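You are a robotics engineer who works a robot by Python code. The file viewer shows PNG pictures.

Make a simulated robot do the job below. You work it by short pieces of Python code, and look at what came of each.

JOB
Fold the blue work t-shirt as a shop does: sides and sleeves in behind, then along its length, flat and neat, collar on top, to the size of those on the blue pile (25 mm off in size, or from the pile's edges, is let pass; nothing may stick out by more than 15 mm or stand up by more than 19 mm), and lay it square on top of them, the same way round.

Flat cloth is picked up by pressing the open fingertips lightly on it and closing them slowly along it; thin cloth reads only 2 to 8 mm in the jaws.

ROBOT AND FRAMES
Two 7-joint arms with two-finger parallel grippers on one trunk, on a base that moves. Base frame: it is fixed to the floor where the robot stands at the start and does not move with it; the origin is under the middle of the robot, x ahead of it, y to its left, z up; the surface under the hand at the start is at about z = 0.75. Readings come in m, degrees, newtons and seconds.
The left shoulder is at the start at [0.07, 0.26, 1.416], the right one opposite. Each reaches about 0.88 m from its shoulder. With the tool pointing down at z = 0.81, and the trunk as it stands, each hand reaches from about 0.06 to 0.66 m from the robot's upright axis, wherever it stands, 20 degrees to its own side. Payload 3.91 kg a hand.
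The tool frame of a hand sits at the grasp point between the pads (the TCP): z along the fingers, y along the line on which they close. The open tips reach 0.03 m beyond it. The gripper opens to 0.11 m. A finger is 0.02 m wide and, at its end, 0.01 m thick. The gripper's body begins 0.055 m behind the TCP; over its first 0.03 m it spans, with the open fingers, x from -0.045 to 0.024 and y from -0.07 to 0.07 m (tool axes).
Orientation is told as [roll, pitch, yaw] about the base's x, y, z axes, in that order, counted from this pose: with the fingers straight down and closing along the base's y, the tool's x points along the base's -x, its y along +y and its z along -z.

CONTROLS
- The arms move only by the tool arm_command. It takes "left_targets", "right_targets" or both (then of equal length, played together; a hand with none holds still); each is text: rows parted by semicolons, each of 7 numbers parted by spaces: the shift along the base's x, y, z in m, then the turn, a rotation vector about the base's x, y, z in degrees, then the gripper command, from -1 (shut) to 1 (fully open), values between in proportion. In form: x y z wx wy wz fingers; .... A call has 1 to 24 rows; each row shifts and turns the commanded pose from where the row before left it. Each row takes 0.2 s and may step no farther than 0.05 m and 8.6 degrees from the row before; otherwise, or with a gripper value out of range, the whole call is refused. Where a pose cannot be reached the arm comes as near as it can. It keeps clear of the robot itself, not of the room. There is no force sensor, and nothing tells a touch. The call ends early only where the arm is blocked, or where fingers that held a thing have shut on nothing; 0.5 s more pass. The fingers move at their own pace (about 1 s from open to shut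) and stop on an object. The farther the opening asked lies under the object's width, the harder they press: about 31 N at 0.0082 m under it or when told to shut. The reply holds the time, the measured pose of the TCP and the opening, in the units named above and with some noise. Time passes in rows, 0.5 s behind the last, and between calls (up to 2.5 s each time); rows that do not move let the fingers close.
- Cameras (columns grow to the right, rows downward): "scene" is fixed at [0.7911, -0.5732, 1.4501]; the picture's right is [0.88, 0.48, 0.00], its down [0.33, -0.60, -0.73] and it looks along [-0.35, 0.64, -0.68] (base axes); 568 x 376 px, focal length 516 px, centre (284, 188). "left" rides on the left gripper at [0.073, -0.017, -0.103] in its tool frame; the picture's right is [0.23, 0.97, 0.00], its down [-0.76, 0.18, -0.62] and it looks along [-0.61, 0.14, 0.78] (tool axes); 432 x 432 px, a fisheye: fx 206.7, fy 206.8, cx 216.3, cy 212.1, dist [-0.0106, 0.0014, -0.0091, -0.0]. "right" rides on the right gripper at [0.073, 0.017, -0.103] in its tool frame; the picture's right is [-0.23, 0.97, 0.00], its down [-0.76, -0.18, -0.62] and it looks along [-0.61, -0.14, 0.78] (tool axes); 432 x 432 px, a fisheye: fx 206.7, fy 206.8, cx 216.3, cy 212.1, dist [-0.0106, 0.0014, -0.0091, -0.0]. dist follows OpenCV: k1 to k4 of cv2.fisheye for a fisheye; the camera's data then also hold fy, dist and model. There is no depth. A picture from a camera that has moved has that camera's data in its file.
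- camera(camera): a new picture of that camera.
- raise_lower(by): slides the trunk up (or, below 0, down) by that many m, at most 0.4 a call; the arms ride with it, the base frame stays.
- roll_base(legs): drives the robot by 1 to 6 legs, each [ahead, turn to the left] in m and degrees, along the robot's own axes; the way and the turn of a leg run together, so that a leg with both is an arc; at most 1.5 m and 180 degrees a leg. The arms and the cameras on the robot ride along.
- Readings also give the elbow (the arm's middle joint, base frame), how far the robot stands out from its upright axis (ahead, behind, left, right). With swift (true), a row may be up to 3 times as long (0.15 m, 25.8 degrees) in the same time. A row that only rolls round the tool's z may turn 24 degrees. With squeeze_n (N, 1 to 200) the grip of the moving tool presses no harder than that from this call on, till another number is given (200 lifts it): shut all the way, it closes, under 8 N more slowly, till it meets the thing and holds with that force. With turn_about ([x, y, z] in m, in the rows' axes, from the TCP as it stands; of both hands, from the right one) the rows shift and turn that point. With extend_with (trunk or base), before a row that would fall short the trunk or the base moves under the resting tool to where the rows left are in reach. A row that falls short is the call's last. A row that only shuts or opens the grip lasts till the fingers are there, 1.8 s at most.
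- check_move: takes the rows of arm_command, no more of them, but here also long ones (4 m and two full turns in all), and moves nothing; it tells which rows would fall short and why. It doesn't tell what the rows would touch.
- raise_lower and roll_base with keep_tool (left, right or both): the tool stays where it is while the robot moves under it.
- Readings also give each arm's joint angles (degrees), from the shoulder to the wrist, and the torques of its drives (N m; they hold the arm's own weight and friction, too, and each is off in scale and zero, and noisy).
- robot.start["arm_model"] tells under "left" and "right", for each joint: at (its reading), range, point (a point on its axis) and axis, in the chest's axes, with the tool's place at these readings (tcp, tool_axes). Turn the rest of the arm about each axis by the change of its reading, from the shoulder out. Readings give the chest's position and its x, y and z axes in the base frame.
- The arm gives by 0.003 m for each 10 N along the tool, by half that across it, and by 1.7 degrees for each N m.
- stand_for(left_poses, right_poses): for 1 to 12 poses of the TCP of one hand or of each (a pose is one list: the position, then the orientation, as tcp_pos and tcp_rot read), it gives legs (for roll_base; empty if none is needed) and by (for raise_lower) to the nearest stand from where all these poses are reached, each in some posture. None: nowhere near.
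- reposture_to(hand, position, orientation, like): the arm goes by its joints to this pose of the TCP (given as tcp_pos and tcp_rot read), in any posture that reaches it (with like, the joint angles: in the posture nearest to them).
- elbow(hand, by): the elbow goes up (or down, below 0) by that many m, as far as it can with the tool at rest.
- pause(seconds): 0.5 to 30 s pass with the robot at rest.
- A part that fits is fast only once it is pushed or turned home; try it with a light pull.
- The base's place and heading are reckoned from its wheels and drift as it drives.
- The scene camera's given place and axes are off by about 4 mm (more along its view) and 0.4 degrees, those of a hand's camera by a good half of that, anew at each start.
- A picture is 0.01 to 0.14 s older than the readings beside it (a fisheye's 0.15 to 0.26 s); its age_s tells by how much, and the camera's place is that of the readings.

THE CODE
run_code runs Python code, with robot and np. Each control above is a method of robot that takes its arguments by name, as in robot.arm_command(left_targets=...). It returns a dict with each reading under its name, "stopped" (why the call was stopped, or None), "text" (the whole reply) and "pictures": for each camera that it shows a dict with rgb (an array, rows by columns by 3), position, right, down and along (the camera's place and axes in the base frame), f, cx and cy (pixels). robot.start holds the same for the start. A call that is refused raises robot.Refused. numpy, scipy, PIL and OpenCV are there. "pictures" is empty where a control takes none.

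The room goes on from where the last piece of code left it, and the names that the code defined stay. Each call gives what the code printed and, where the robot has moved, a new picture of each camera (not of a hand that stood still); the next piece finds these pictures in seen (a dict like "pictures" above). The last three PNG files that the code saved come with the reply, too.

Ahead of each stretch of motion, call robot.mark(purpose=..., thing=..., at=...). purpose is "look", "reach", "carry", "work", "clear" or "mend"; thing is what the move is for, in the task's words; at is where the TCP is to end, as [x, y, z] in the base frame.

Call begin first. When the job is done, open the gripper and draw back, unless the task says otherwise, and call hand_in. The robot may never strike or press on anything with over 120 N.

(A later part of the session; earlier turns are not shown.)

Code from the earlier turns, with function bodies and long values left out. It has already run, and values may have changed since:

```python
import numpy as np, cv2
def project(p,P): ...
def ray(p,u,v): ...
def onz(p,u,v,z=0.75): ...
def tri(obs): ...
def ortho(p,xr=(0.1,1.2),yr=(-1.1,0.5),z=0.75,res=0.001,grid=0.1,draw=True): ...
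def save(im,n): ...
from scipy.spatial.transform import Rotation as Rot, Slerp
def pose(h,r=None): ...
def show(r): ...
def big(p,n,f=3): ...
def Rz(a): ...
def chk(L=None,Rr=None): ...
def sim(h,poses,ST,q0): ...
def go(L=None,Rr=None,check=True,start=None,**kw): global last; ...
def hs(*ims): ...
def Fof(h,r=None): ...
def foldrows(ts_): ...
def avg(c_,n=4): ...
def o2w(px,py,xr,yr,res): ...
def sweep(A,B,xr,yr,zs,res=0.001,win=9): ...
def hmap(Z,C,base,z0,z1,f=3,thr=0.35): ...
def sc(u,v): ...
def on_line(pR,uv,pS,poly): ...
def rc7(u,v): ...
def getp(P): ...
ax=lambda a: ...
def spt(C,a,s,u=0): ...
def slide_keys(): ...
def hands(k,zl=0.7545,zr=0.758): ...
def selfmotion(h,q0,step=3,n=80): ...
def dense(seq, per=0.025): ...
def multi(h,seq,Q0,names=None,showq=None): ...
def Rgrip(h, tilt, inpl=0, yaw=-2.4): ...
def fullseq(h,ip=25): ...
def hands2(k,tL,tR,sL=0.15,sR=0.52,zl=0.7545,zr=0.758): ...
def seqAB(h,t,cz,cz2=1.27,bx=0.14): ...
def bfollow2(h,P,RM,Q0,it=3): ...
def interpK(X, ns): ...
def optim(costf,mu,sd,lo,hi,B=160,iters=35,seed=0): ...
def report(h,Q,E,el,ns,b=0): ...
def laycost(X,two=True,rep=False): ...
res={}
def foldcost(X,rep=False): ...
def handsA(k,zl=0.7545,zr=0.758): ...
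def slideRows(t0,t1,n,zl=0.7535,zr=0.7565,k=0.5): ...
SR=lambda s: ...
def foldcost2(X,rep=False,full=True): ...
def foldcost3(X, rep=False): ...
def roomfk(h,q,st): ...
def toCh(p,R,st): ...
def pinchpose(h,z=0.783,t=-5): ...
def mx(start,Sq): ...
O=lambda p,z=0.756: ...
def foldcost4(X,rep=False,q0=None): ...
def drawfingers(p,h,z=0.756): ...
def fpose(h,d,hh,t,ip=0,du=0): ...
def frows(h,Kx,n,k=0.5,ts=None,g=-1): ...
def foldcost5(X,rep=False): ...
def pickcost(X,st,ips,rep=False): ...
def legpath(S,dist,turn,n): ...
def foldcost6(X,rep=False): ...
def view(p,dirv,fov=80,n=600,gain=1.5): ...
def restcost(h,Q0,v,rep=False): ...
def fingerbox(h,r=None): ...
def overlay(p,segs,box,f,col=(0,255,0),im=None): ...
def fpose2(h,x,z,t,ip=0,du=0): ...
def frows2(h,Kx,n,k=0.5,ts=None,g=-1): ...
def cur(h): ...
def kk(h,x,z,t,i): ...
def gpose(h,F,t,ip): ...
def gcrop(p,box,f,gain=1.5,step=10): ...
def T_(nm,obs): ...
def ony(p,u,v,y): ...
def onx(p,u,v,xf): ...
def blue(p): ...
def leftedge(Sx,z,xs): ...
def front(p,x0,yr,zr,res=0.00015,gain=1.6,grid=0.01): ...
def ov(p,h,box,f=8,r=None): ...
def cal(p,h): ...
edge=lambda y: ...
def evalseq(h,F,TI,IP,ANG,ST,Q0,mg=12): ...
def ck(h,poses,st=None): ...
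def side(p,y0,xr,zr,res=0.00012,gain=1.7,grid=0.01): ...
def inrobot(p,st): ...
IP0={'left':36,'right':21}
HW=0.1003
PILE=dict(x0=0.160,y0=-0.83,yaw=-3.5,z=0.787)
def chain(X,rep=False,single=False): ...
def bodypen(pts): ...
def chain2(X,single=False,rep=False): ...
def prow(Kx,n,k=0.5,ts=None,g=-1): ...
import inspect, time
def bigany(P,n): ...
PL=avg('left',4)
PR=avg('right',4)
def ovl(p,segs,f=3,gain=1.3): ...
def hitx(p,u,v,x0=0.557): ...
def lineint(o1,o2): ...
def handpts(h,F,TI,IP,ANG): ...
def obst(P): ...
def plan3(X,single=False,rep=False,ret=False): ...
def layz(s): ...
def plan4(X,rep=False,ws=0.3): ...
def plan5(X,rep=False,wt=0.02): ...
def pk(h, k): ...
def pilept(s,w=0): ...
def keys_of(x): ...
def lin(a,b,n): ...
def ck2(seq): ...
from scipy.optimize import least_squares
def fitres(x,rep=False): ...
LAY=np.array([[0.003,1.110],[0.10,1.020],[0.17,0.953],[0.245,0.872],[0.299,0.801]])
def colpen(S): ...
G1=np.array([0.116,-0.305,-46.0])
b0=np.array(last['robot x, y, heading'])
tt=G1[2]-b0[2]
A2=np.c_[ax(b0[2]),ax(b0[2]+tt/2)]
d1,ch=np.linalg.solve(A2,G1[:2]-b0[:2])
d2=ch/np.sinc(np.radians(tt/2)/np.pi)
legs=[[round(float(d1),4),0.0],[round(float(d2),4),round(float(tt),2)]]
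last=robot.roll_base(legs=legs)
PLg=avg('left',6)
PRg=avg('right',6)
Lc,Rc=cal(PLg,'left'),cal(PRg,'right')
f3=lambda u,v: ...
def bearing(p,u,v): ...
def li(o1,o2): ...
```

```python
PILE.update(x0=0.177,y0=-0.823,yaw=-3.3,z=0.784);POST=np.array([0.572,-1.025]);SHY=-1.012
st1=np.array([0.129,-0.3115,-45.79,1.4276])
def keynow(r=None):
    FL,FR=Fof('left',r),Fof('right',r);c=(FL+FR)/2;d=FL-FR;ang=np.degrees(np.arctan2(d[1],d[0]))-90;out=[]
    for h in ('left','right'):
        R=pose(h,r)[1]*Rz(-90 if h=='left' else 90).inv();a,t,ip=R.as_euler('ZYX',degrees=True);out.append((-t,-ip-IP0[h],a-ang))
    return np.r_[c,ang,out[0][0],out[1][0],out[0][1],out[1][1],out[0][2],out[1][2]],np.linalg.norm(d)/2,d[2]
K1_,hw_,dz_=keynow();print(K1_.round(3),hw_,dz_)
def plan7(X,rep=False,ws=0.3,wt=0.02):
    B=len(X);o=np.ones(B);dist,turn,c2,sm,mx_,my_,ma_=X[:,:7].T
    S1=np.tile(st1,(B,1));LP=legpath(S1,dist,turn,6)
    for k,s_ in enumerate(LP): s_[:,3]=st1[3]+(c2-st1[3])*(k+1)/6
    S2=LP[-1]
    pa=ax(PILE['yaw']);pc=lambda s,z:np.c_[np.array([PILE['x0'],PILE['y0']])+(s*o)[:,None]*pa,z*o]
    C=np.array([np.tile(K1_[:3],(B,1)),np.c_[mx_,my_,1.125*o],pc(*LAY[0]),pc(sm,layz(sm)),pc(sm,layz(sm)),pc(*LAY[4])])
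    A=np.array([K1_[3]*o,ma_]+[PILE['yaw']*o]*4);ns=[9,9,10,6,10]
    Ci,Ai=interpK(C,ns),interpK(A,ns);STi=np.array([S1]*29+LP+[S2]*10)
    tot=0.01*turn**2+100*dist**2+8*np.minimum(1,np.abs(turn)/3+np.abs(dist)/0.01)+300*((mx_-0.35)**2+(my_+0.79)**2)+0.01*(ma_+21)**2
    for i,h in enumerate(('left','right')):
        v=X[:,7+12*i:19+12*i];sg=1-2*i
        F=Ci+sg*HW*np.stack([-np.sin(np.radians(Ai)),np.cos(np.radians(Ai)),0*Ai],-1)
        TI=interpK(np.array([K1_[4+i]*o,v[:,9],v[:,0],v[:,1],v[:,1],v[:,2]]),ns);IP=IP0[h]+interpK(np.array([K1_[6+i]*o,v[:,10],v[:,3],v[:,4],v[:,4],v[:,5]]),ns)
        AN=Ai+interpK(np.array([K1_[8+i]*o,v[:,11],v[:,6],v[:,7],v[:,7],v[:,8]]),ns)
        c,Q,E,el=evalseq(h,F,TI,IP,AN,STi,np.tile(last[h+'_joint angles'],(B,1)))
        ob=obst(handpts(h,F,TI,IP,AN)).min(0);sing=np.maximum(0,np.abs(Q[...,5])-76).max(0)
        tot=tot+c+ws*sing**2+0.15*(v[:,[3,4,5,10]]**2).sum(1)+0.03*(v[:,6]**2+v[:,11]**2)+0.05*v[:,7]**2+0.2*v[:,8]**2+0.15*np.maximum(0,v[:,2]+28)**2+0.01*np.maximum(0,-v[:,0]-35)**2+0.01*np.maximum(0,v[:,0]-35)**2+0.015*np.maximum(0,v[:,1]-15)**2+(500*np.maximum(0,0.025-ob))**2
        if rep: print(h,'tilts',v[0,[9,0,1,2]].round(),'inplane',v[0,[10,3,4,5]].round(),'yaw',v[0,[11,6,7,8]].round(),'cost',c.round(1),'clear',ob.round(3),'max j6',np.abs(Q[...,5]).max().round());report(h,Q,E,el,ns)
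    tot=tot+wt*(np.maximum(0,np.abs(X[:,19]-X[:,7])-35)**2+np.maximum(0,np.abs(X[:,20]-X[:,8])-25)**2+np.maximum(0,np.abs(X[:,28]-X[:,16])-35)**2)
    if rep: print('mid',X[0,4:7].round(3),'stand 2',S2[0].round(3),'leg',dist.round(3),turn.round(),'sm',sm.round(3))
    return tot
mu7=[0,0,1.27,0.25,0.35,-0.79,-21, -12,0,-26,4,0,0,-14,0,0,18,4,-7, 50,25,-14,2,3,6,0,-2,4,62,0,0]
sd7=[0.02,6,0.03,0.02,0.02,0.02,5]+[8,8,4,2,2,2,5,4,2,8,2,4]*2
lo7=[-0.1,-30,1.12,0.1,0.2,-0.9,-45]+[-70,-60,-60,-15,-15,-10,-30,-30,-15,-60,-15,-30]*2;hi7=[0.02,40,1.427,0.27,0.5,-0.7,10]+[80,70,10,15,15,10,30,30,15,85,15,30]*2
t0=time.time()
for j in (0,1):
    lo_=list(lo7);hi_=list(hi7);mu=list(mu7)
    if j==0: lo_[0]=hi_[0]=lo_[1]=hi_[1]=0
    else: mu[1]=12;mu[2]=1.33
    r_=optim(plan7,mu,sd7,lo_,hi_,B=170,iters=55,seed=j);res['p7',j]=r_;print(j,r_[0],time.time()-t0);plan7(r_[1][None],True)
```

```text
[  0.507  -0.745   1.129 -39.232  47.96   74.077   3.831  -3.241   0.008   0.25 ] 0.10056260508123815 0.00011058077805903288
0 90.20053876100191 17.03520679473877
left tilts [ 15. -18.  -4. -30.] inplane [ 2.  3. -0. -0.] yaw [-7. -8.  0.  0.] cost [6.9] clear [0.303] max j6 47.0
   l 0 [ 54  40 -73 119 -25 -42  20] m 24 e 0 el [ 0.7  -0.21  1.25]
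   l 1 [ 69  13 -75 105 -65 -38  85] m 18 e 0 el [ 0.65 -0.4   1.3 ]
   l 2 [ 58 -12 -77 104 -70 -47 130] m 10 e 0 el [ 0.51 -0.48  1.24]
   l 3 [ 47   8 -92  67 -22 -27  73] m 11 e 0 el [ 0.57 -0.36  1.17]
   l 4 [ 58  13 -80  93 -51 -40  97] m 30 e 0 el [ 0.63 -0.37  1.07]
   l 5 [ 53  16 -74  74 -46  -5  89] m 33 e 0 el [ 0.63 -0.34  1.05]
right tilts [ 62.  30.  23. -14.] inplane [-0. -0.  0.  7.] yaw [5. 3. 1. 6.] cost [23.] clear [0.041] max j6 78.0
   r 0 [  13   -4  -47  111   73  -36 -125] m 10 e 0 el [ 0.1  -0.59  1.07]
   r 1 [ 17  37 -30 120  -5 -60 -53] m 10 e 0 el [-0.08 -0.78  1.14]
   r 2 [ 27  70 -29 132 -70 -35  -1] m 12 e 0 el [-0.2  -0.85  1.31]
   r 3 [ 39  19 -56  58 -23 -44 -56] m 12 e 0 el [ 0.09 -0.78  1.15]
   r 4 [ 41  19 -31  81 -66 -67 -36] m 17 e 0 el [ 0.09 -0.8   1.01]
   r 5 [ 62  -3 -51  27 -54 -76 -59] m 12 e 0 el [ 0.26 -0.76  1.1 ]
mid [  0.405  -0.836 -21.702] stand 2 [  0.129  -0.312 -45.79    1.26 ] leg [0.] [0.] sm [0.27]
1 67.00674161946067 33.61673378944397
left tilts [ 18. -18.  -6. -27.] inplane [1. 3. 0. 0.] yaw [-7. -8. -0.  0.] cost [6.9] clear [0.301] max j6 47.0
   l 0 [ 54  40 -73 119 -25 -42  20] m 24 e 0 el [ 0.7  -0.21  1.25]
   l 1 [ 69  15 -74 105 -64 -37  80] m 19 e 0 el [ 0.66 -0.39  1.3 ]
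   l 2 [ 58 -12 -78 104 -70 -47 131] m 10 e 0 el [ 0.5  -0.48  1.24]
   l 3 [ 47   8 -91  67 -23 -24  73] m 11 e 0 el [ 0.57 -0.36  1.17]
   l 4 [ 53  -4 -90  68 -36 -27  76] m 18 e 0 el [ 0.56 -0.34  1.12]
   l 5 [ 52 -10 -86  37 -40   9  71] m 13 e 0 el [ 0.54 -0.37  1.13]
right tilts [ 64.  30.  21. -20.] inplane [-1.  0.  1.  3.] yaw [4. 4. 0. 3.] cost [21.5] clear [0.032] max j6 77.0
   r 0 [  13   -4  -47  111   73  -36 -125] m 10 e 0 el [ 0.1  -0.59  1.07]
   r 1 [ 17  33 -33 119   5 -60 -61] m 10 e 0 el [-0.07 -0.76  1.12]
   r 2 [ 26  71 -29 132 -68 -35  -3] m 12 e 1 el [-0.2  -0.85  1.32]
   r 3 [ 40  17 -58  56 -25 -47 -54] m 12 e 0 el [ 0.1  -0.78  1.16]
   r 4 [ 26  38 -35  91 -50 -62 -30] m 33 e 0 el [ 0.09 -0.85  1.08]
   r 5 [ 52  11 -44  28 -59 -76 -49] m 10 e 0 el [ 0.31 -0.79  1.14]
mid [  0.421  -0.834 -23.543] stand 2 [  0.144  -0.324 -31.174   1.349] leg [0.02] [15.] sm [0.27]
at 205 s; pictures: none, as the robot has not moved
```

```python
Kmid=np.r_[0.41,-0.828,1.127,-22.5,16,62,2,0,-7,4]
Ktd=np.r_[pilept(0.005,-0.0025),1.120,PILE['yaw'],-17,30,3,0,-8,3]
L_,R_=prow([K1_,Kmid,Ktd],22,0.6,ts=[0,0.44,1])
print(mx(pose('left'),L_),mx(pose('right'),R_))
oL=sim('left',[s[:2] for s in L_][1::2],st1,last['left_joint angles']);oR=sim('right',[s[:2] for s in R_],st1,last['right_joint angles'])
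print(chk([s[:2] for s in L_],[s[:2] for s in R_])['text'][:400])
K3=np.r_[pilept(0.27,-0.0025),layz(0.27),PILE['yaw'],-4,23,0,0,0,1];K4=np.r_[pilept(0.299,-0.0025),0.801,PILE['yaw'],-28,-14,0,7,0,6]
from scipy.interpolate import PchipInterpolator as PC_
Km=PC_([0,0.44,1],np.array([K1_,Kmid,Ktd]))(np.linspace(0,1,13)[1:])
st2=st1.copy();st2[3]=1.26
print(ck2([(k,None) for k in list(Km)+lin(Ktd,K3,6)]+[(K3,s_) for s_ in lin(st1,st2,3)]+[(k,st2) for k in lin(K3,K4,3)]))
```

```text
(np.float64(0.025), np.float64(4.3)) (np.float64(0.019), np.float64(3.6))
l [ 0.56 -0.65  1.15] -45 [ 57  37 -74 118 -32 -43  30] err 0 margin 26 el [ 0.7  -0.23  1.26] rel [ 0.34  0.47 -0.17]
l [ 0.54 -0.67  1.15] -45 [ 61  32 -74 116 -42 -43  43] err 0 margin 28 el [ 0.7  -0.27  1.27] rel [ 0.37  0.44 -0.15]
l [ 0.52 -0.69  1.15] -45 [ 65  26 -74 112 -52 -41  57] err 0 margin 32 el [ 0.69 -0.32  1.29] rel [ 0.39  0.4  -0.14]
l [ 0.49 -0.71  1.15] -45 [ 67  20 -74 108 -60 -39  70] err 0 margin 24 el [ 0.67 -0.36  1.29] rel [ 0.41  0.36 -0.13]
l [ 0.45 -0.72  1.15] -45 [ 68  14 -74 107 -66 -37  84] err 0 margin 18 el [ 0.65 -0.39  1.3 ] rel [ 0.42  0.32 -0.13]
l [ 0.41 -0.71  1.15] -45 [ 68   9 -74 107 -70 -36  97] err 0 margin 14 el [ 0.63 -0.41  1.3 ] rel [ 0.42  0.29 -0.13]
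l [ 0.36 -0.71  1.15] -45 [ 67   4 -74 107 -73 -37 108] err 0 margin 11 el [ 0.61 -0.44  1.29] rel [ 0.42  0.26 -0.14]
l [ 0.31 -0.71  1.15] -45 [ 66  -1 -75 107 -74 -38 118] err 0 margin 10 el [ 0.58 -0.45  1.28] rel [ 0.42  0.22 -0.15]
l [ 0.27 -0.71  1.15] -45 [ 64  -6 -76 106 -74 -41 126] err 0 margin 10 el [ 0.55 -0.47  1.27] rel [ 0.41  0.19 -0.16]
l [ 0.23 -0.71  1.14] -45 [ 62 -10 -77 105 -73 -44 131] err 0 margin 11 el [ 0.52 -0.48  1.26] rel [ 0.4   0.17 -0.17]
l [ 0.2  -0.71  1.14] -45 [ 60 -13 -78 104 -72 -46 133] err 0 margin 10 el [ 0.5  -0.49  1.25] rel [ 0.39  0.15 -0.17]
r [ 0.43 -0.81  1.14] -45 [  13   -2  -46  112   72  -37 -124] err 0 margin 12 el [ 0.09 -0.6   1.07] rel [ 0.18 -0.22 -0.36]
r [ 0.42 -0.82  1.14] -45 [  14    0  -45  113   70  -40 -123] err 0 margin 14 el [ 0.09 -0.61  1.07] rel [ 0.18 -0.24 -0.36]
r [ 0.42 -0.83  1.14] -45 [  14    2  -45  114   68  -43 -121] err 0 margin 16 el [ 0.08 -0.62  1.07] rel [ 0.19 -0.25 -0.36]
r [ 0.41 -0.84  1.14] -45 [  15    6  -44  114   65  -47 -118] err 0 margin 19 el [ 0.06 -0.64  1.07] rel [ 0.19 -0.28 -0.36]
r [ 0.41 -0.85  1.14] -45 [  15    9  -43  115   61  -50 -114] err 0 margin 23 el [ 0.05 -0.66  1.07] rel [ 0.19 -0.3  -0.36]
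r [ 0.4  -0.87  1.14] -45 [  16   14  -42  116   55  -54 -108] err 0 margin 28 el [ 0.03 -0.68  1.08] rel [ 0.19 -0.33 -0.35]
r [ 0.39 -0.88  1.14] -45 [ 16  19 -40 118  46 -58 -99] err 0 margin 26 el [ 0.   -0.7   1.08] rel [ 0.19 -0.36 -0.34]
r [ 0.38 -0.89  1.14] -45 [ 16  24 -38 119  34 -60 -88] err 0 margin 25 el [-0.02 -0.73  1.1 ] rel [ 0.19 -0.4  -0.33]
r [ 0.36 -0.9   1.14] -45 [ 16  29 -34 120  19 -62 -75] err 0 margin 24 el [-0.05 -0.74  1.11] rel [ 0.19 -0.43 -0.32]
r [ 0.35 -0.9   1.14] -45 [ 16  33 -30 121   2 -63 -61] err 0 margin 23 el [-0.07 -0.76  1.12] rel [ 0.18 -0.45 -0.31]
r [ 0.34 -0.9   1.14] -45 [ 16  37 -26 123 -16 -63 -46] err 0 margin 21 el [-0.08 -0.77  1.14] rel [ 0.18 -0.48 -0.29]
r [ 0.32 -0.91  1.14] -45 [ 18  41 -24 124 -32 -61 -32] err 0 margin 20 el [-0.1  -0.79  1.16] rel [ 0.19 -0.5  -0.27]
r [ 0.3  -0.91  1.14] -45 [ 20  45 -23 125 -44 -58 -20] err 0 margin 19 el [-0.11 -0.81  1.18] rel [ 0.19 -0.52 -0.25]
r [ 0.29 -0.91  1.14] -45 [ 23  49 -24 126 -53 -55 -12] err 0 margin 18 el [-0.12 -0.83  1.2 ] rel [ 0.2  -0.54 -0.23]
r [ 0.27 -0.91  1.14] -45 [ 25  53 -25 127 -59 -52  -6] err 0 margin 17 el [-0.13 -0.84  1.22] rel [ 0.2  -0.55 -0.21]
r [ 0.25 -0.91  1.14] -45 [ 26  56 -25 128 -64 -48  -3] err 0 margin 16 el [-0.14 -0.84  1.24] rel [ 0.19 -0.57 -0.19]
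r [ 0.23 -0.91  1.14] -45 [ 27  59 -26 129 -67 -45   0] err 0 margin 15 el [-0.15 -0.85  1.26] rel [ 0.19 -0.58 -0.17]
r [ 0.21 -0.91  1.14] -45 [ 28  62 -26 130 -70 -42   1] err 0 margin 14 el [-0.16 -0.85  1.27] rel [ 0.18 -0.59 -0.16]
r [ 0.2  -0.91  1.14] -45 [ 28  64 -26 131 -72 -40   2] err 0 margin 12 el [-0.17 -0.85  1.28] rel [ 0.18 -0.59 -0.14]
r [ 0.18 -0.92  1.14] -45 [ 29  66 -26 131 -73 -38   2] err 0 margin 11 el [-0.18 -0.85  1.29] rel [ 0.17 -0.6  -0.13]
r [ 0.17 -0.92  1.14] -45 [ 29  67 -27 132 -75 -36   2] err 0 margin 9 el [-0.19 -0.85  1.3 ] rel [ 0.17 -0.6  -0.13]
r [ 0.16 -0.92  1.14] -45 [ 29  69 -27 132 -76 -35   2] err 0 margin 8 el [-0.19 -0.85  1.31] rel [ 0.17 -0.61 -0.12]
every row is in reach
every row is in reach
at 205 s; pictures: scene
```

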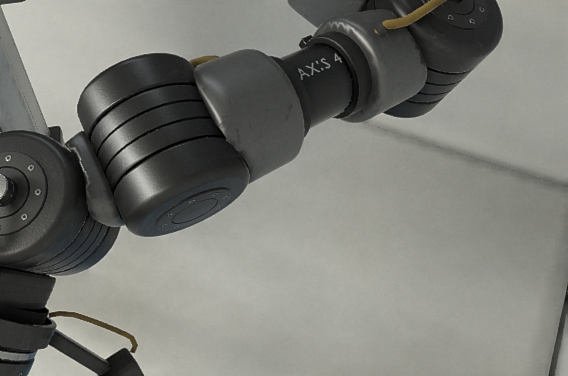

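```python
Ktd=np.r_[pilept(0.005,-0.0025),1.120,PILE['yaw'],-17,32,3,0,-8,3]
L_,R_=prow([K1_,Kmid,Ktd],20,0.8,ts=[0,0.44,1])
print(mx(pose('left'),L_),mx(pose('right'),R_))
go(L_,R_)
```

```text
(np.float64(0.029), np.float64(5.1)) (np.float64(0.022), np.float64(4.1))
stopped None
  clock 210.1
  left_tcp_pos [0.1975, -0.7075, 1.1423]
  left_tcp_rot [-21.1, -37.0, -88.4]
  left_opening 0.0076
  left_elbow [0.51, -0.489, 1.265]
  left_joint angles [62.6, -12.5, -79.9, 104.5, -69.9, -44.8, 134.6]
  right_tcp_pos [0.1605, -0.9144, 1.1438]
  right_tcp_rot [-33.9, 17.7, 78.4]
  right_opening 0.0059
  right_elbow [-0.204, -0.846, 1.31]
  right_joint angles [23.9, 70.1, -23.5, 132.4, -70.1, -34.6, -1.6]
  chest position [0.1282, -0.3103, 1.4271]
  robot x, y, heading [0.1289, -0.3049, -45.8]
  stands out [0.49, 0.28, 0.33, 0.69]
   left off by mm [-0.5  1.   0. ] deg 0.4
   right off by mm [-0.8  0.7  0. ] deg 0.3
at 210 s; pictures: scene, right, left
```

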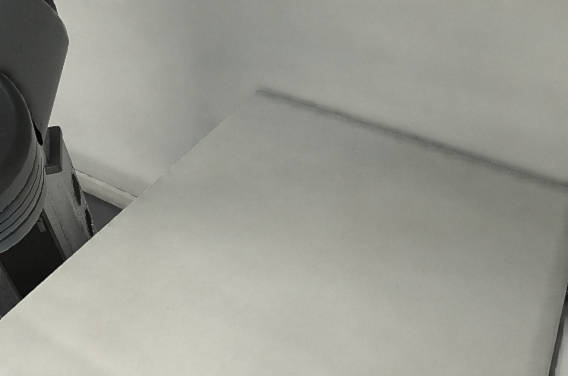

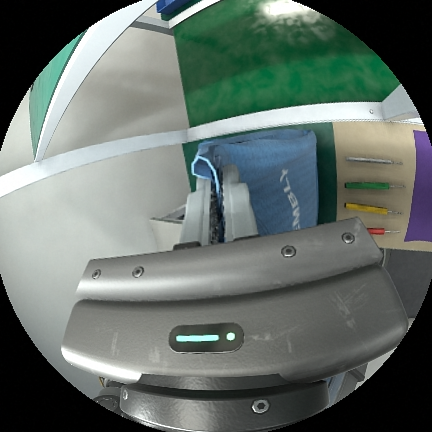

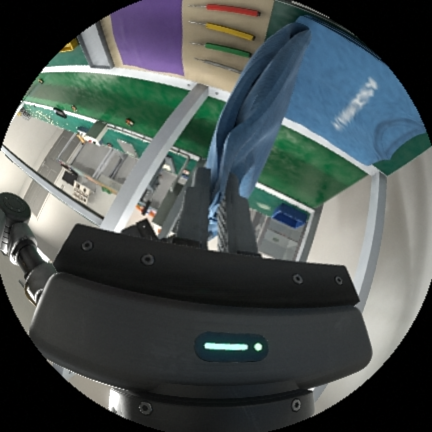

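```python
PLt=avg('left',6);PRt=avg('right',6)
save(gcrop(PLt,(180,0,432,240),5,1.4),'a.png');save(gcrop(PRt,(170,100,400,260),6,1.4),'b.png')
save(hs(ortho(cal(PLt,'left'),(0.05,0.62),(-1.05,-0.62),0.784,0.0006,0.05),ortho(cal(PRt,'right'),(0.05,0.62),(-1.05,-0.62),0.784,0.0006,0.05)),'c.png')
print(PLt['position'],PRt['position'])
```

```text
[ 0.2152 -0.5872  1.1803] [ 0.0805 -0.9448  1.2375]
at 211 s; pictures: a.png, b.png, c.png
```

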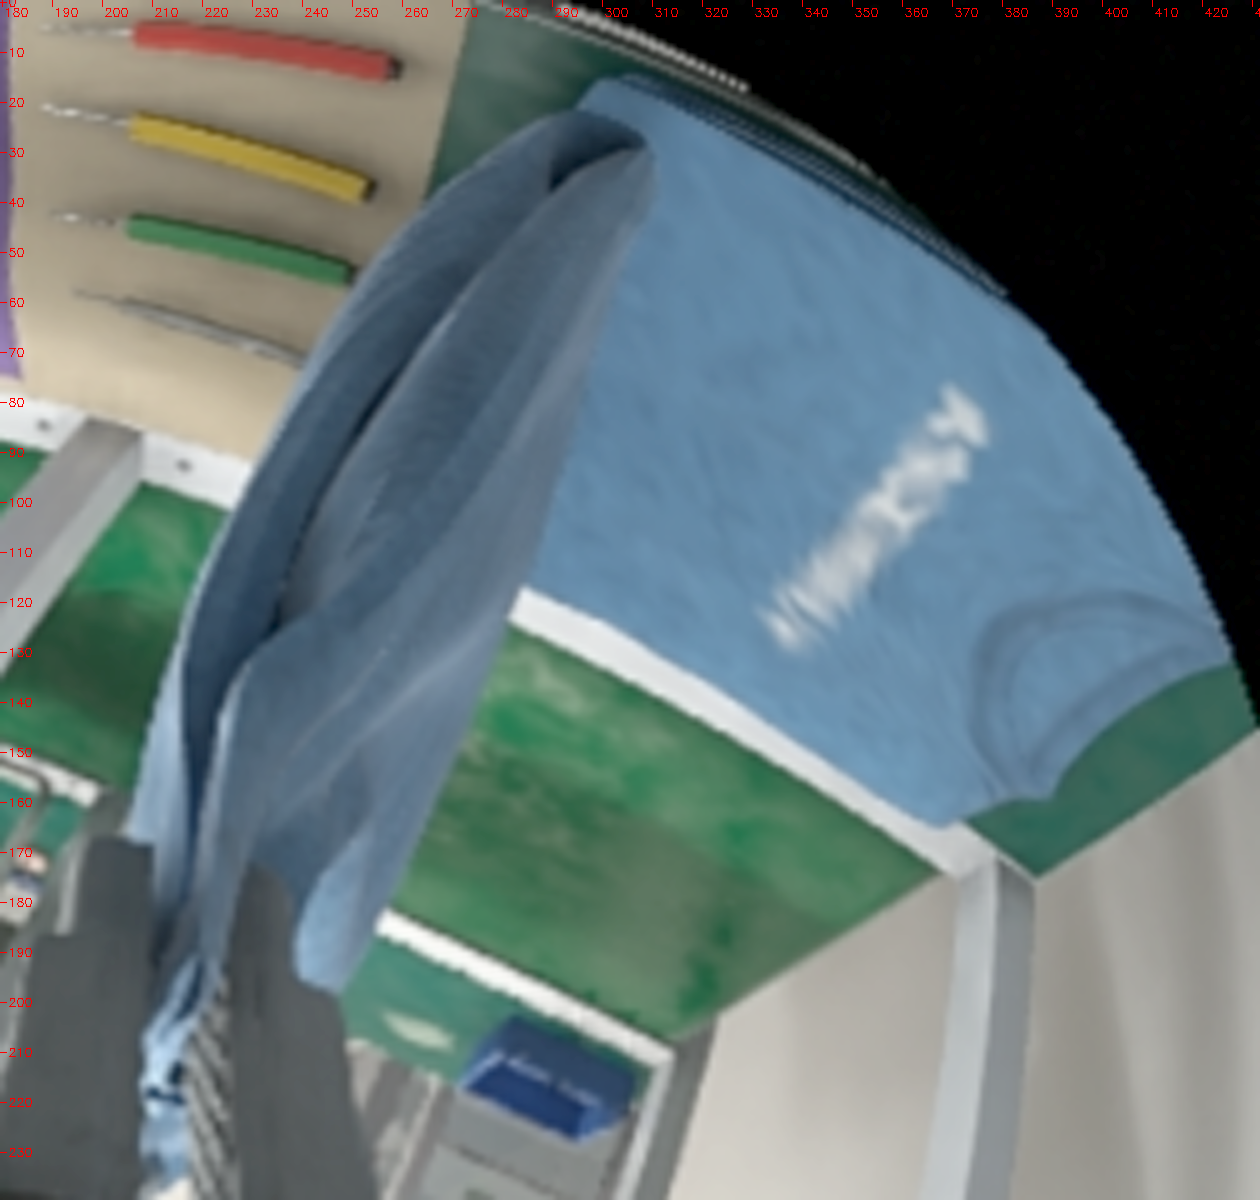

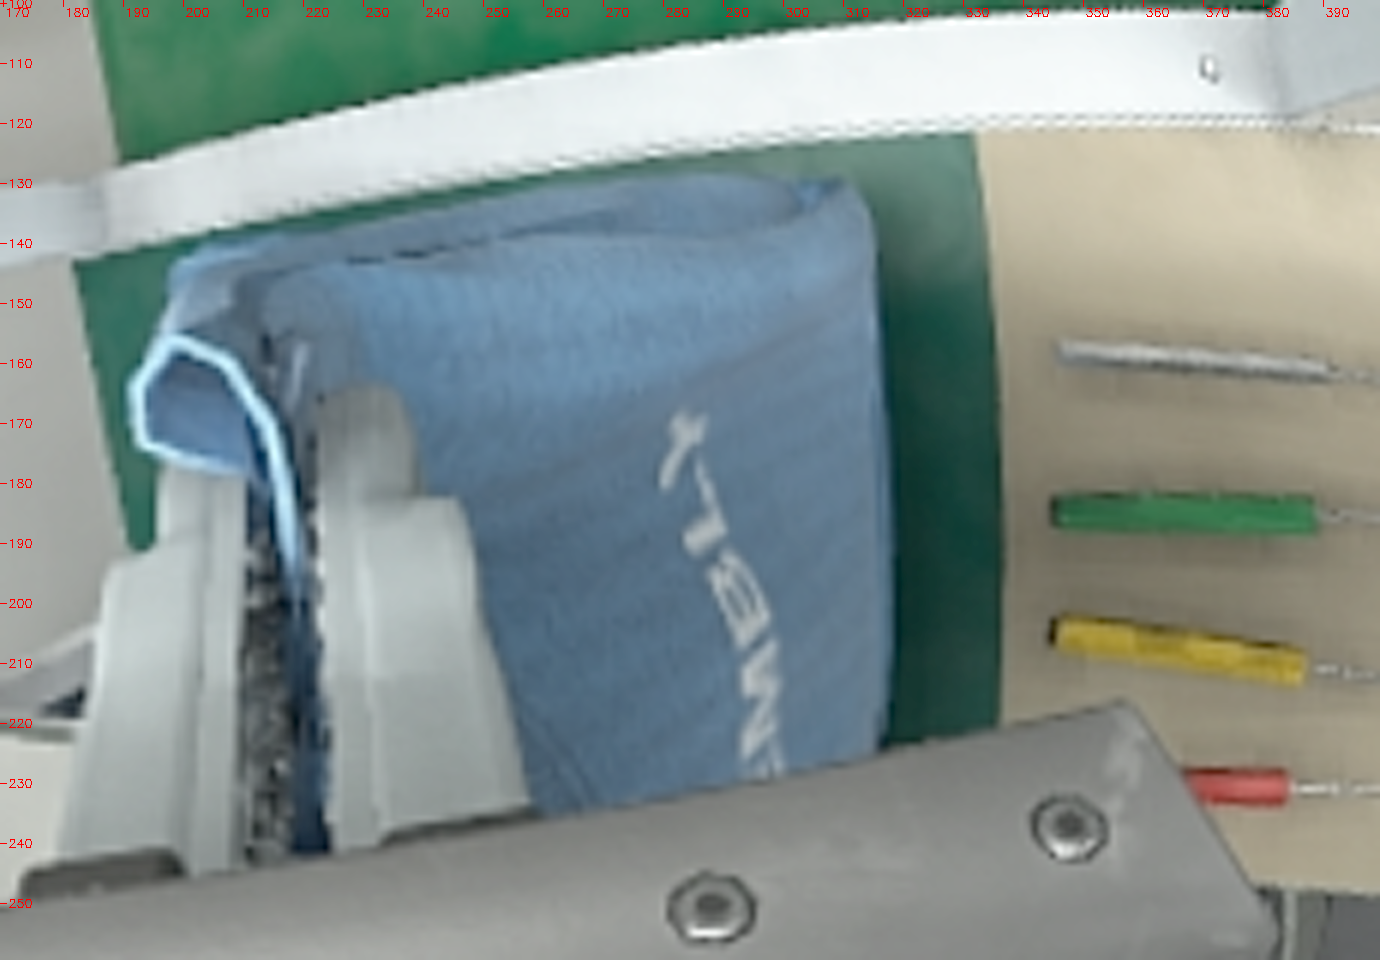

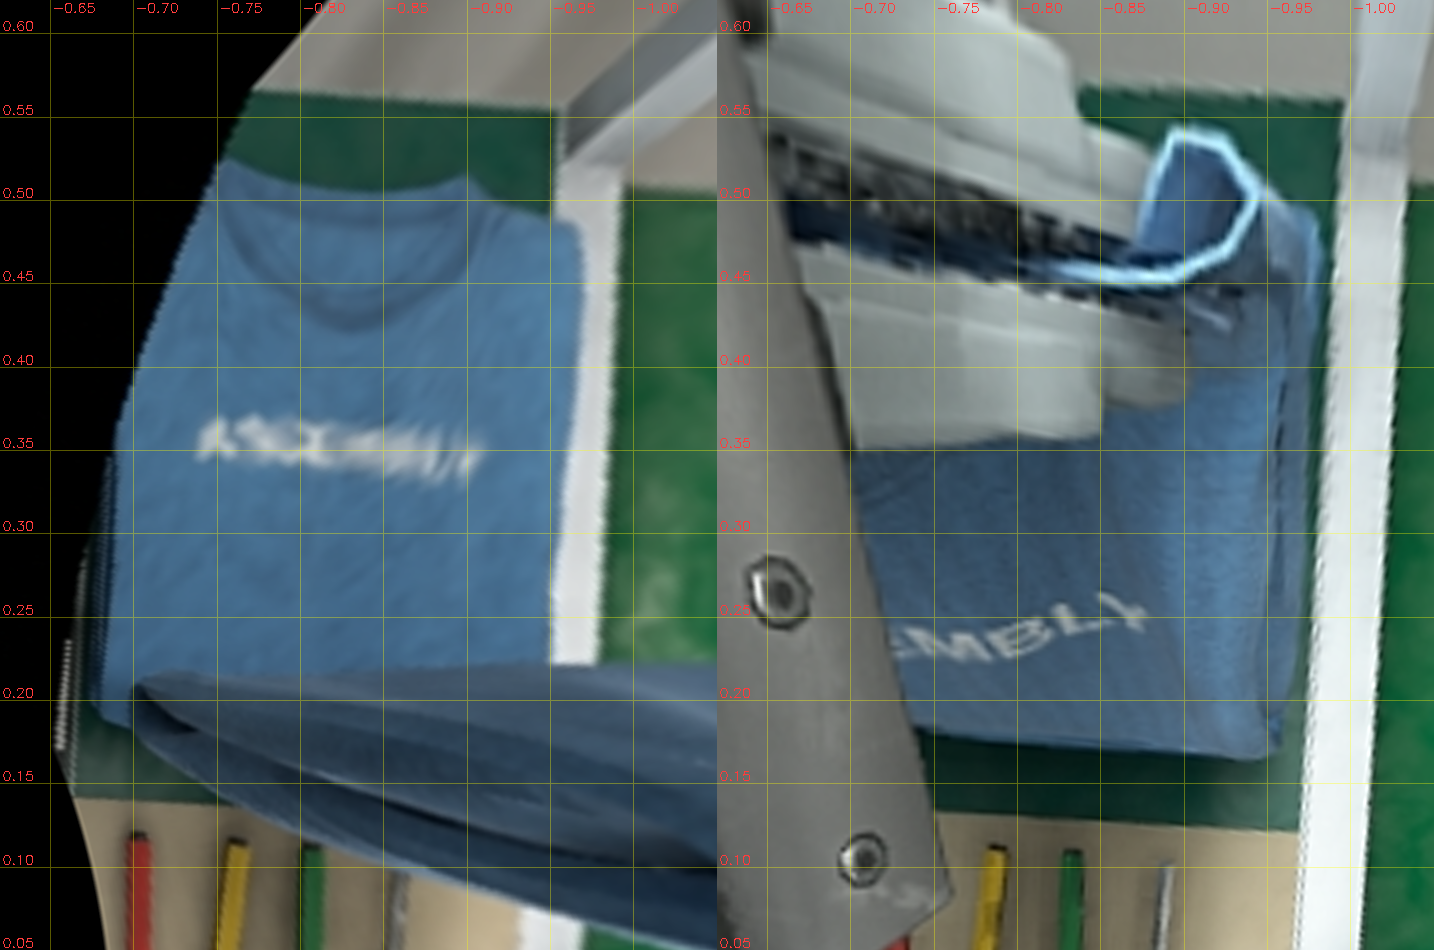

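```python
g5=lambda u,v:(180+(u+0.5)/5-0.5,(v+0.5)/5-0.5);g6=lambda u,v:(170+(u+0.5)/6-0.5,100+(v+0.5)/6-0.5)
OBS={'red':[('Lt',*g5(398,69)),('Lg',*f3(80,575))],
 'yel':[('Lt',*g5(371,190)),('Lg',*f3(130,566)),('Rt',*g6(1053,632))],
 'grn':[('Lt',*g5(350,274)),('Lg',*f3(166,560)),('Rt',*g6(1055,510))],
 'gry':[('Lg',*f3(208,553)),('Rt',*g6(1058,350))],
 'yel2':[('Lt',*g5(132,125)),('Lg',*f3(107,634)),('Rt',*g6(1306,668))],
 'grn2':[('Lt',*g5(127,226)),('Lg',*f3(147,624)),('Rt',*g6(1317,515))],
 'red2':[('Lt',*g5(134,35)),('Lg',*f3(72,644)),('Rt',*g6(1288,788))],
 'bolt':[('Lt',*g5(184,466)),('Lg',*f3(253,579)),('Rt',*g6(1209,68))],
 'matR':[('Lg',*f3(270,528)),('Rt',*g6(973,133))],
 'post':[('Lt',*g5(999,856)),('Rg',*f3(1059,312)),('Rt',*g6(105,243))],
 'postb':[('Lt',*g5(957,879)),('Rg',*f3(1032,281)),('Rt',*g6(100,180))],
 'benchend':[('Lt',*g5(1036,880)),('Rt',*g6(73,260))],
 'FR':[('Lt',*g5(940,828)),('Rg',*f3(1091,268)),('Rt',*g6(180,258))],
 'NL':[('Lt',*g5(597,84)),('Lg',*f3(70,543))],
 'printL':[('Lt',*g5(952,386)),('Lg',*f3(172,393))],
}
PIC={'Lt':(PLt,0),'Lg':(PLg,0),'Rt':(PRt,1),'Rg':(PRg,1)}
def mount(p,x):
    q=dict(p);A=np.array([p['right'],p['down'],p['along']]);q['position']=np.asarray(p['position'])+x[:3]@A
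    A2=Rot.from_rotvec(np.radians(x[3:6])@A).apply(A);q['right'],q['down'],q['along']=A2;return q
def ba(x,rep=False,fing=True):
    P={k:mount(p,x[6*i:6*i+6]) for k,(p,i) in PIC.items()};r_=list(x[[0,1,2,6,7,8]]/0.002)+list(x[[3,4,5,9,10,11]]/0.22)
    for k,obs in OBS.items():
        X,_=tri([(P[c],u,v) for c,u,v in obs]);e=[]
        for c,u,v in obs: a,b=project(P[c],X);e+=[float(a-u),float(b-v)]
        r_+=[e_/0.6 for e_ in e]
        if rep: print(k,X.round(4),np.round(e,1))
    if fing:
        for i,(h,p) in enumerate((('left',PLt),('right',PRt))):
            F=Fof(h);a,b=project(mount(p,x[6*i:6*i+6]),F);a0,b0_=project(cal(p,h),F);r_+=[float(a-a0)/1.0,float(b-b0_)/1.0]
            if rep: print('finger',float(a-a0),float(b-b0_))
    return np.array(r_)
print('raw',(ba(np.zeros(12),True,False)**2).sum())
fb=least_squares(ba,np.zeros(12),x_scale=[.002]*3+[.2]*3+[.002]*3+[.2]*3,loss='soft_l1');print(fb.x.round(4),fb.cost);ba(fb.x,True);
MO={'left':fb.x[:6],'right':fb.x[6:]}
def cal2(p,h): return mount(p,MO[h])
```

```text
red [ 0.1087 -0.7144  0.7561] [ 0.  -0.5  0.3 -0. ]
yel [ 0.1044 -0.7784  0.7558] [ 0.2 -0.5  0.6 -0.2  0.3  0.3]
grn [ 0.1008 -0.8265  0.7555] [ 0.6 -0.3  0.6 -0.1  0.7  0.5]
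gry [ 0.0952 -0.8863  0.7523] [ 0.3 -0.3  0.4  0.5]
yel2 [-0.0038 -0.7651  0.7578] [ 0.2 -0.5  0.5 -0.3  0.4  0.5]
grn2 [-0.0074 -0.824   0.7582] [ 0.6 -0.4  0.6 -0.2  0.7  0.7]
red2 [-0.0005 -0.7151  0.7585] [ 0.4 -0.4  0.6 -0.4  0.5  0.7]
bolt [ 0.0174 -0.9867  0.7499] [ 0.6 -0.2  0.4  0.   0.8  0.3]
matR [ 0.1167 -0.9701  0.7493] [ 0.  -0.   0.1  0.1]
post [ 0.5487 -0.9989  0.7496] [-0.  -0.5 -1.9 -0.2  0.9  0.5]
postb [ 0.5431 -1.0337  0.7518] [ 0.7 -0.5 -1.1 -1.4  0.1  0.4]
benchend [ 0.5807 -0.998   0.7499] [-0.2 -0.4 -0.4  0.1]
FR [ 0.4831 -0.979   0.7754] [-0.6 -1.7 -1.6 -0.3 -0.6  0.5]
NL [ 0.1844 -0.6877  0.7791] [ 0.1 -1.2  0.9 -0.1]
printL [ 0.3426 -0.7424  0.7867] [ 0.1 -0.3  0.2  0. ]
raw 76.31144010550149
[ 0.0016 -0.001   0.0002  0.017   0.1018  0.0284 -0.0023 -0.0004  0.0002 -0.3604  0.0812 -0.0828] 12.056822453914425
red [ 0.111  -0.7149  0.7565] [ 0.   0.2 -0.1  0. ]
yel [ 0.1066 -0.778   0.7567] [ 0.1 -0.  -0.1  0.1 -0.1 -0.1]
grn [ 0.1031 -0.826   0.7563] [0.5 0.2 0.  0.1 0.3 0.1]
gry [ 0.0979 -0.8864  0.754 ] [ 0.  0. -0. -0.]
yel2 [-0.0015 -0.7652  0.7585] [-0.1  0.   0.  -0.1 -0.   0.1]
grn2 [-0.005  -0.824   0.7587] [ 0.3  0.1  0.1 -0.1  0.3  0.3]
red2 [ 0.0016 -0.7153  0.7594] [-0.  -0.   0.1 -0.1  0.   0.2]
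bolt [ 0.0202 -0.9865  0.75  ] [ 0.4  0.4 -0.2  0.   0.5  0.1]
matR [ 0.1198 -0.9699  0.7511] [-0.3  0.2 -0.4 -0.4]
post [ 0.5489 -0.996   0.7525] [-0.   0.1 -1.1  0.2  1.   0.2]
postb [ 0.5435 -1.0306  0.7546] [ 0.7  0.1 -0.2 -1.   0.2  0.1]
benchend [ 0.5805 -0.9939  0.7522] [-0.1 -0.2 -0.1  0. ]
FR [ 0.4838 -0.9766  0.7778] [-0.7 -1.1 -0.7  0.3 -0.6  0.2]
NL [ 0.1863 -0.6883  0.7792] [ 0.  -0.6  0.4 -0.1]
printL [ 0.3443 -0.7429  0.7863] [-0.1  0.4 -0.4 -0. ]
finger -0.1200047761716121 -0.08871770832317338
finger -0.2606643526016512 -0.3467126378729972
at 211 s; pictures: none, as the robot has not moved
```

```python
def outline(im,xr,yr,res,col=(255,0,255),Wd=0.135):
    c=[pilept(s,w) for s,w in ((0,Wd),(0.32,Wd),(0.346,0.07),(0.332,0),(0.346,-0.07),(0.32,-Wd),(0,-Wd))]
    pt=np.array([[(yr[1]-y)/res,(xr[1]-x)/res] for x,y in c]).round().astype(np.int32);cv2.polylines(im,[pt],True,col,1);return im
xr,yr=(0.13,0.57),(-1.02,-0.65)
PILE.update(x0=0.172,y0=-0.822,yaw=-3.4)
ims=[outline(ortho(cal2(p,h),xr,yr,0.781,0.0005,0.05),xr,yr,0.0005) for p,h in ((PLt,'left'),(PRt,'right'),(PLg,'left'),(PRg,'right'))]
save(hs(*ims[:2]),'a.png');save(hs(*ims[2:]),'b.png')
Lt,Rt=cal2(PLt,'left'),cal2(PRt,'right')
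def sw(P): d=np.asarray(P)[:2]-pilept(0);return np.array([d@ax(PILE['yaw']),d@ax(PILE['yaw']+90)]).round(4)
for z in (0.812,0.822,0.832): print(z,'left end of fold',[sw(onz(Lt,*g5(*q),z)) for q in ((575,110),(625,120),(648,148))],'right end',[sw(onz(Rt,*g6(*q),z)) for q in ((845,180),(872,222),(890,600))])
```

```text
0.812 left end of fold [array([0.0046, 0.1279]), array([0.0205, 0.1318]), array([0.0305, 0.1246])] right end [array([-0.0027, -0.1335]), array([-0.0104, -0.1189]), array([-0.0089,  0.0131])]
0.822 left end of fold [array([0.0053, 0.1308]), array([0.0208, 0.1347]), array([0.0305, 0.1277])] right end [array([-0.0046, -0.1334]), array([-0.0121, -0.1191]), array([-0.0106,  0.0097])]
0.832 left end of fold [array([0.006 , 0.1338]), array([0.0211, 0.1375]), array([0.0304, 0.1307])] right end [array([-0.0064, -0.1333]), array([-0.0138, -0.1194]), array([-0.0123,  0.0064])]
at 211 s; pictures: a.png, b.png
```

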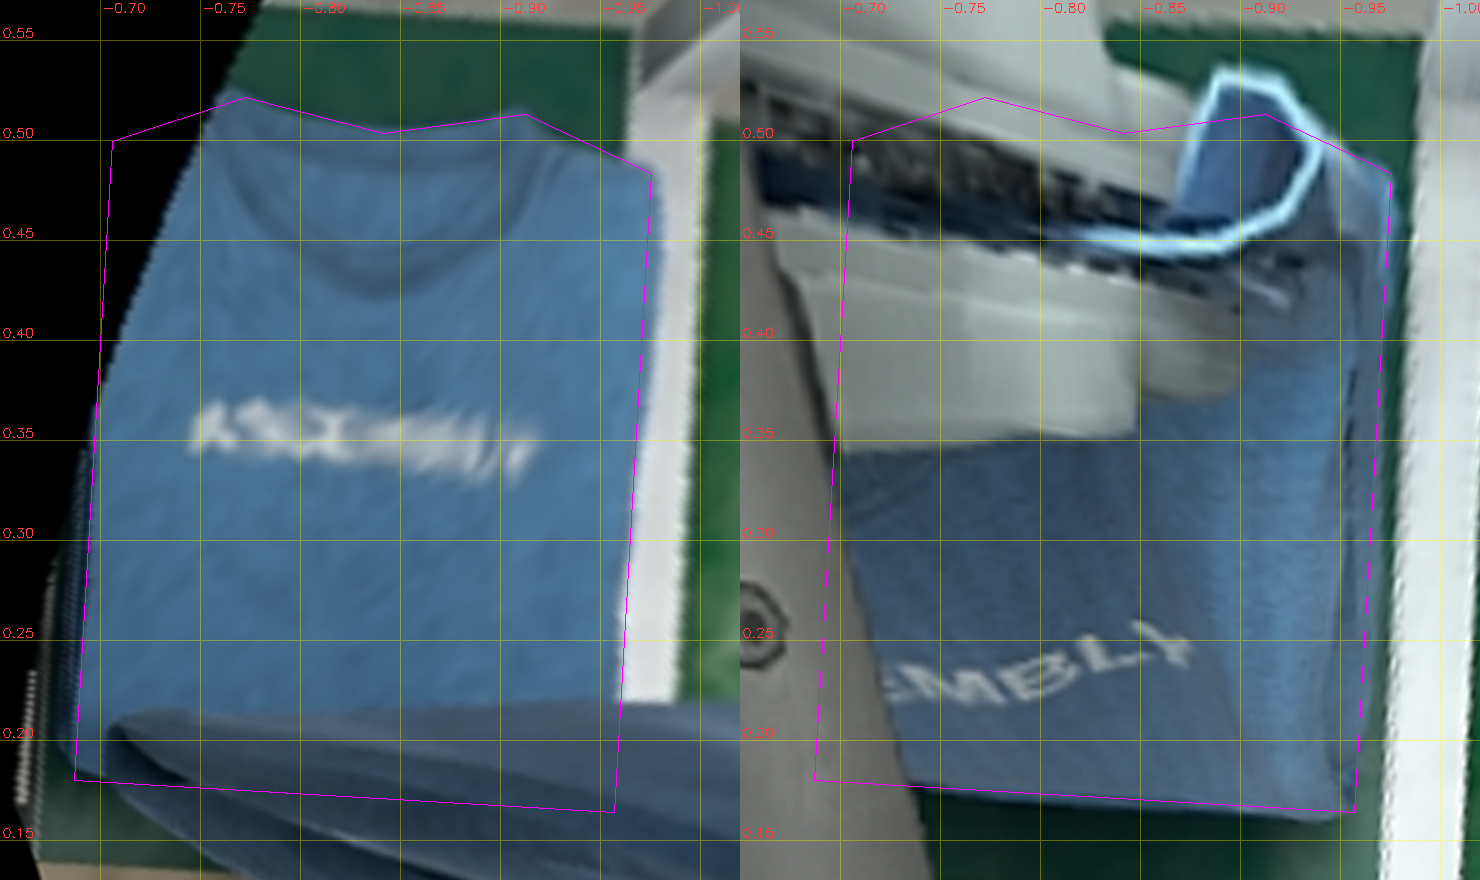

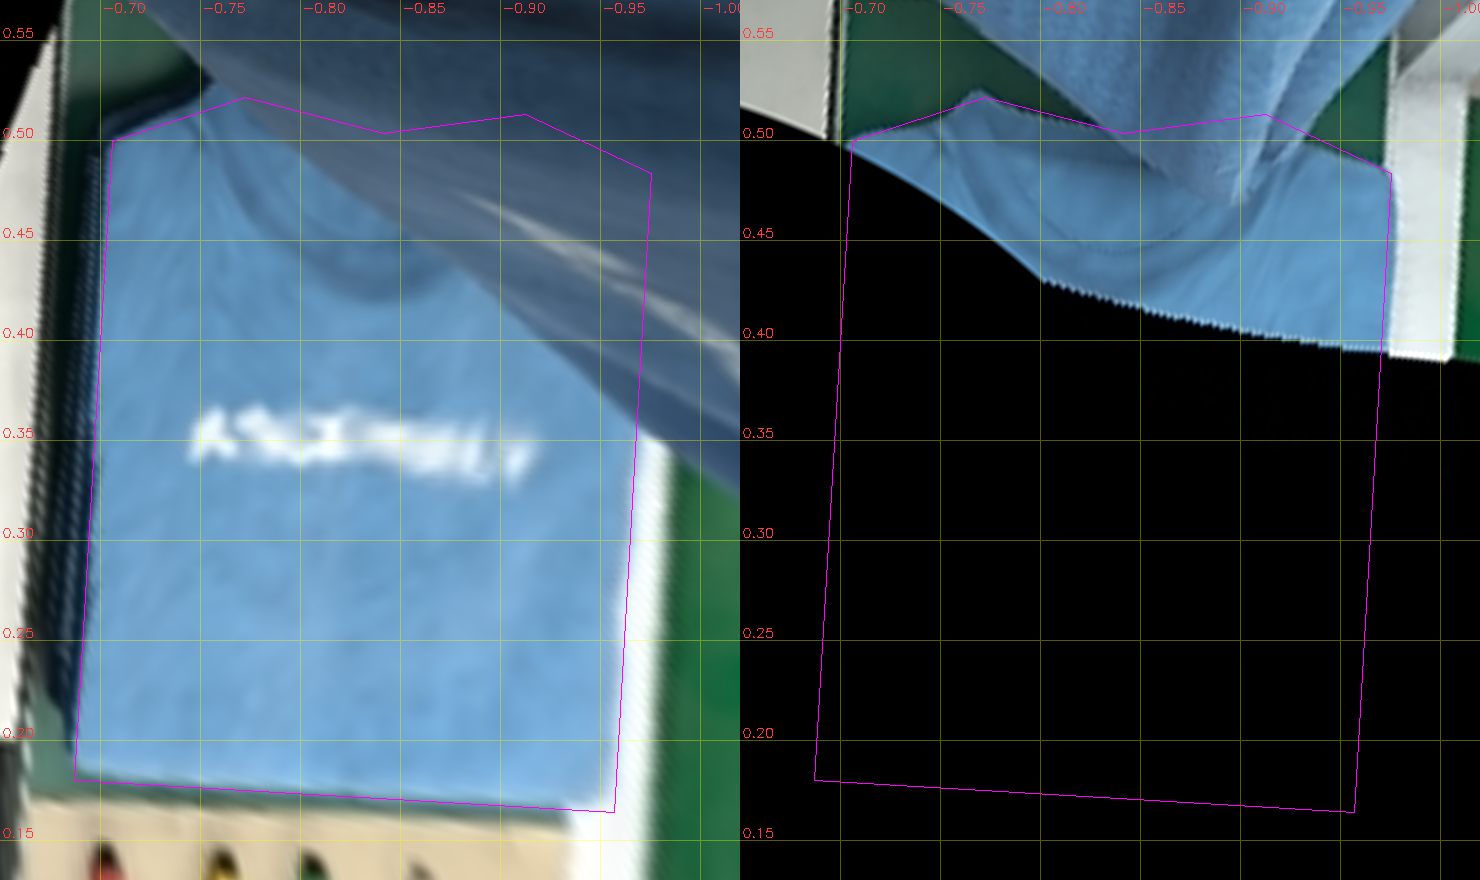

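```python
st1=np.r_[last['chest position'][:2],-45.79,last['chest position'][2]];K2_,hw_,dz_=keynow();print(K2_.round(3),hw_,dz_,sw(K2_[:2]))
PILE['z']=0.785
LAY=np.array([[0.0,1.092],[0.04,1.073],[0.10,1.027],[0.17,0.958],[0.22,0.902],[0.26,0.852],[0.301,0.802]]);W0=-0.0025
def plan8(X,rep=False,ws=0.3,wt=0.02):
    B=len(X);o=np.ones(B);dist,turn,c2,sm=X[:,:4].T
    S1=np.tile(st1,(B,1));LP=legpath(S1,dist,turn,6)
    for k,s_ in enumerate(LP): s_[:,3]=st1[3]+(c2-st1[3])*(k+1)/6
    S2=LP[-1]
    pa=ax(PILE['yaw']);pc=lambda s:np.c_[pilept(0,W0)+(s*o)[:,None]*pa,layz(s*o)]
    C=np.array([np.tile(K2_[:3],(B,1)),pc(0.0),pc(sm/2),pc(sm),pc(sm),pc(0.301)])
    A=np.array([K2_[3]*o,0.2*o,-2*o]+[PILE['yaw']*o]*3);ns=[3,7,7,6,10]
    Ci,Ai=interpK(C,ns),interpK(A,ns);STi=np.array([S1]*18+LP+[S2]*10)
    tot=0.01*turn**2+100*dist**2
    for i,h in enumerate(('left','right')):
        v=X[:,4+9*i:13+9*i];sg=1-2*i
        F=Ci+sg*HW*np.stack([-np.sin(np.radians(Ai)),np.cos(np.radians(Ai)),0*Ai],-1)
        TI=interpK(np.array([K2_[4+i]*o,K2_[4+i]*o,v[:,0],v[:,1],v[:,1],v[:,2]]),ns);IP=IP0[h]+interpK(np.array([K2_[6+i]*o,K2_[6+i]*o,v[:,3],v[:,4],v[:,4],v[:,5]]),ns)
        AN=Ai+interpK(np.array([K2_[8+i]*o,K2_[8+i]*o,v[:,6],v[:,7],v[:,7],v[:,8]]),ns)
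        c,Q,E,el=evalseq(h,F,TI,IP,AN,STi,np.tile(last[h+'_joint angles'],(B,1)))
        ob=obst(handpts(h,F,TI,IP,AN)).min(0);sing=np.maximum(0,np.abs(Q[...,5])-76).max(0)
        tot=tot+c+ws*sing**2+0.15*(v[:,3:5]**2).sum(1)+0.3*v[:,5]**2+0.05*(v[:,6]**2+v[:,7]**2)+0.3*v[:,8]**2+0.15*np.maximum(0,v[:,2]+30)**2+0.015*np.maximum(0,v[:,1]+15)**2+0.01*np.maximum(0,v[:,0]+15)**2+(500*np.maximum(0,0.022-ob))**2
        if rep: print(h,'tilts',v[0,:3].round(),'inplane',v[0,3:6].round(),'yaw',v[0,6:].round(),'cost',c.round(1),'clear',ob.round(3),'max j6',np.abs(Q[...,5]).max().round());report(h,Q,E,el,ns)
    if rep: print('stand 2',S2[0].round(3),'leg',dist.round(3),turn.round(),'sm',sm.round(3))
    return tot
POST=np.array([0.565,-1.014]);SHY=-1.005
mu8=[0,0,1.27,0.22, -15,-15,-28,0,0,0,-3,0,0, 25,15,-14,0,3,6,0,0,4]
sd8=[0.02,6,0.03,0.03]+[6,6,4,2,2,2,3,3,2]*2
lo8=[-0.1,-30,1.12,0.1]+[-70,-60,-60,-15,-15,-10,-30,-30,-15]*2;hi8=[0.02,40,1.427,0.265]+[80,70,10,15,15,10,30,30,15]*2
t0=time.time()
for j in (0,1):
    lo_=list(lo8);hi_=list(hi8);mu=list(mu8)
    if j==0: lo_[0]=hi_[0]=lo_[1]=hi_[1]=0
    else: mu[1]=12;mu[2]=1.33
    r_=optim(plan8,mu,sd8,lo_,hi_,B=170,iters=50,seed=j);res['p8',j]=r_;print(j,r_[0],time.time()-t0);plan8(r_[1][None],True)
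```

```text
[  0.181  -0.825   1.12   -3.369 -16.709  32.096   2.928   0.032  -8.104   3.316] 0.10044437030685227 -0.00013107267474432582 [ 0.0094 -0.0024]
0 121.30341722510536 11.254912614822388
left tilts [-22. -15. -30.] inplane [-0. -0.  0.] yaw [-0.  0.  0.] cost [13.5] clear [0.318] max j6 51.0
   l 0 [ 63 -13 -80 104 -70 -45 134] m 10 e 0 el [ 0.51 -0.49  1.27]
   l 1 [ 59 -14 -84 102 -66 -51 134] m 8 e 0 el [ 0.49 -0.49  1.24]
   l 2 [ 53   5 -85  95 -43 -37 108] m 8 e 0 el [ 0.58 -0.39  1.2 ]
   l 3 [ 49   8 -92  64 -25 -14  80] m 28 e 0 el [ 0.58 -0.37  1.18]
   l 4 [ 60  15 -84  90 -44 -26 100] m 31 e 0 el [ 0.64 -0.37  1.09]
   l 5 [ 56  16 -82  72 -40  -2  92] m 37 e 0 el [ 0.63 -0.35  1.07]
right tilts [ 24.  14. -12.] inplane [1. 3. 5.] yaw [4. 2. 5.] cost [12.7] clear [0.027] max j6 78.0
   r 0 [ 24  70 -24 132 -70 -35  -2] m 11 e 0 el [-0.2  -0.85  1.31]
   r 1 [ 15  71 -21 129 -59 -34 -15] m 11 e 0 el [-0.22 -0.83  1.3 ]
   r 2 [ 33  42 -37 104 -69 -53 -23] m 12 e 0 el [-0.06 -0.84  1.19]
   r 3 [ 43  17 -58  55 -31 -52 -53] m 14 e 0 el [ 0.12 -0.79  1.17]
   r 4 [ 44  15 -29  74 -75 -75 -35] m 9 e 0 el [ 0.12 -0.8   1.03]
   r 5 [ 61  -2 -49  27 -51 -74 -61] m 9 e 0 el [ 0.25 -0.76  1.11]
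stand 2 [  0.128  -0.31  -45.79    1.275] leg [0.] [0.] sm [0.265]
1 76.56573078916364 22.270323753356934
left tilts [-22. -17. -29.] inplane [-0. -0.  1.] yaw [-0.  1.  1.] cost [13.3] clear [0.319] max j6 51.0
   l 0 [ 63 -13 -80 104 -70 -45 134] m 10 e 0 el [ 0.51 -0.49  1.27]
   l 1 [ 59 -14 -84 102 -66 -51 134] m 8 e 0 el [ 0.49 -0.49  1.24]
   l 2 [ 53   6 -84  95 -43 -36 108] m 8 e 0 el [ 0.58 -0.39  1.2 ]
   l 3 [ 48   8 -91  63 -25 -13  81] m 28 e 0 el [ 0.58 -0.36  1.18]
   l 4 [ 54  -5 -92  63 -36 -13  83] m 18 e 0 el [ 0.57 -0.35  1.14]
   l 5 [ 53 -12 -93  31 -36  17  76] m 10 e 0 el [ 0.53 -0.38  1.14]
right tilts [ 24.   9. -20.] inplane [1. 3. 4.] yaw [4. 2. 3.] cost [10.6] clear [0.021] max j6 77.0
   r 0 [ 24  70 -24 132 -70 -35  -2] m 11 e 0 el [-0.2  -0.85  1.31]
   r 1 [ 15  71 -21 129 -59 -34 -15] m 11 e 0 el [-0.22 -0.83  1.3 ]
   r 2 [ 32  42 -37 104 -69 -53 -22] m 12 e 0 el [-0.06 -0.84  1.19]
   r 3 [ 46  14 -60  49 -35 -54 -52] m 14 e 0 el [ 0.14 -0.78  1.18]
   r 4 [ 31  31 -31  82 -70 -71 -25] m 13 e 0 el [ 0.13 -0.84  1.09]
   r 5 [ 52  11 -47  28 -55 -74 -52] m 9 e 0 el [ 0.3  -0.79  1.14]
stand 2 [  0.144  -0.323 -31.583   1.36 ] leg [0.02] [14.] sm [0.265]
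at 211 s; pictures: none, as the robot has not moved
```

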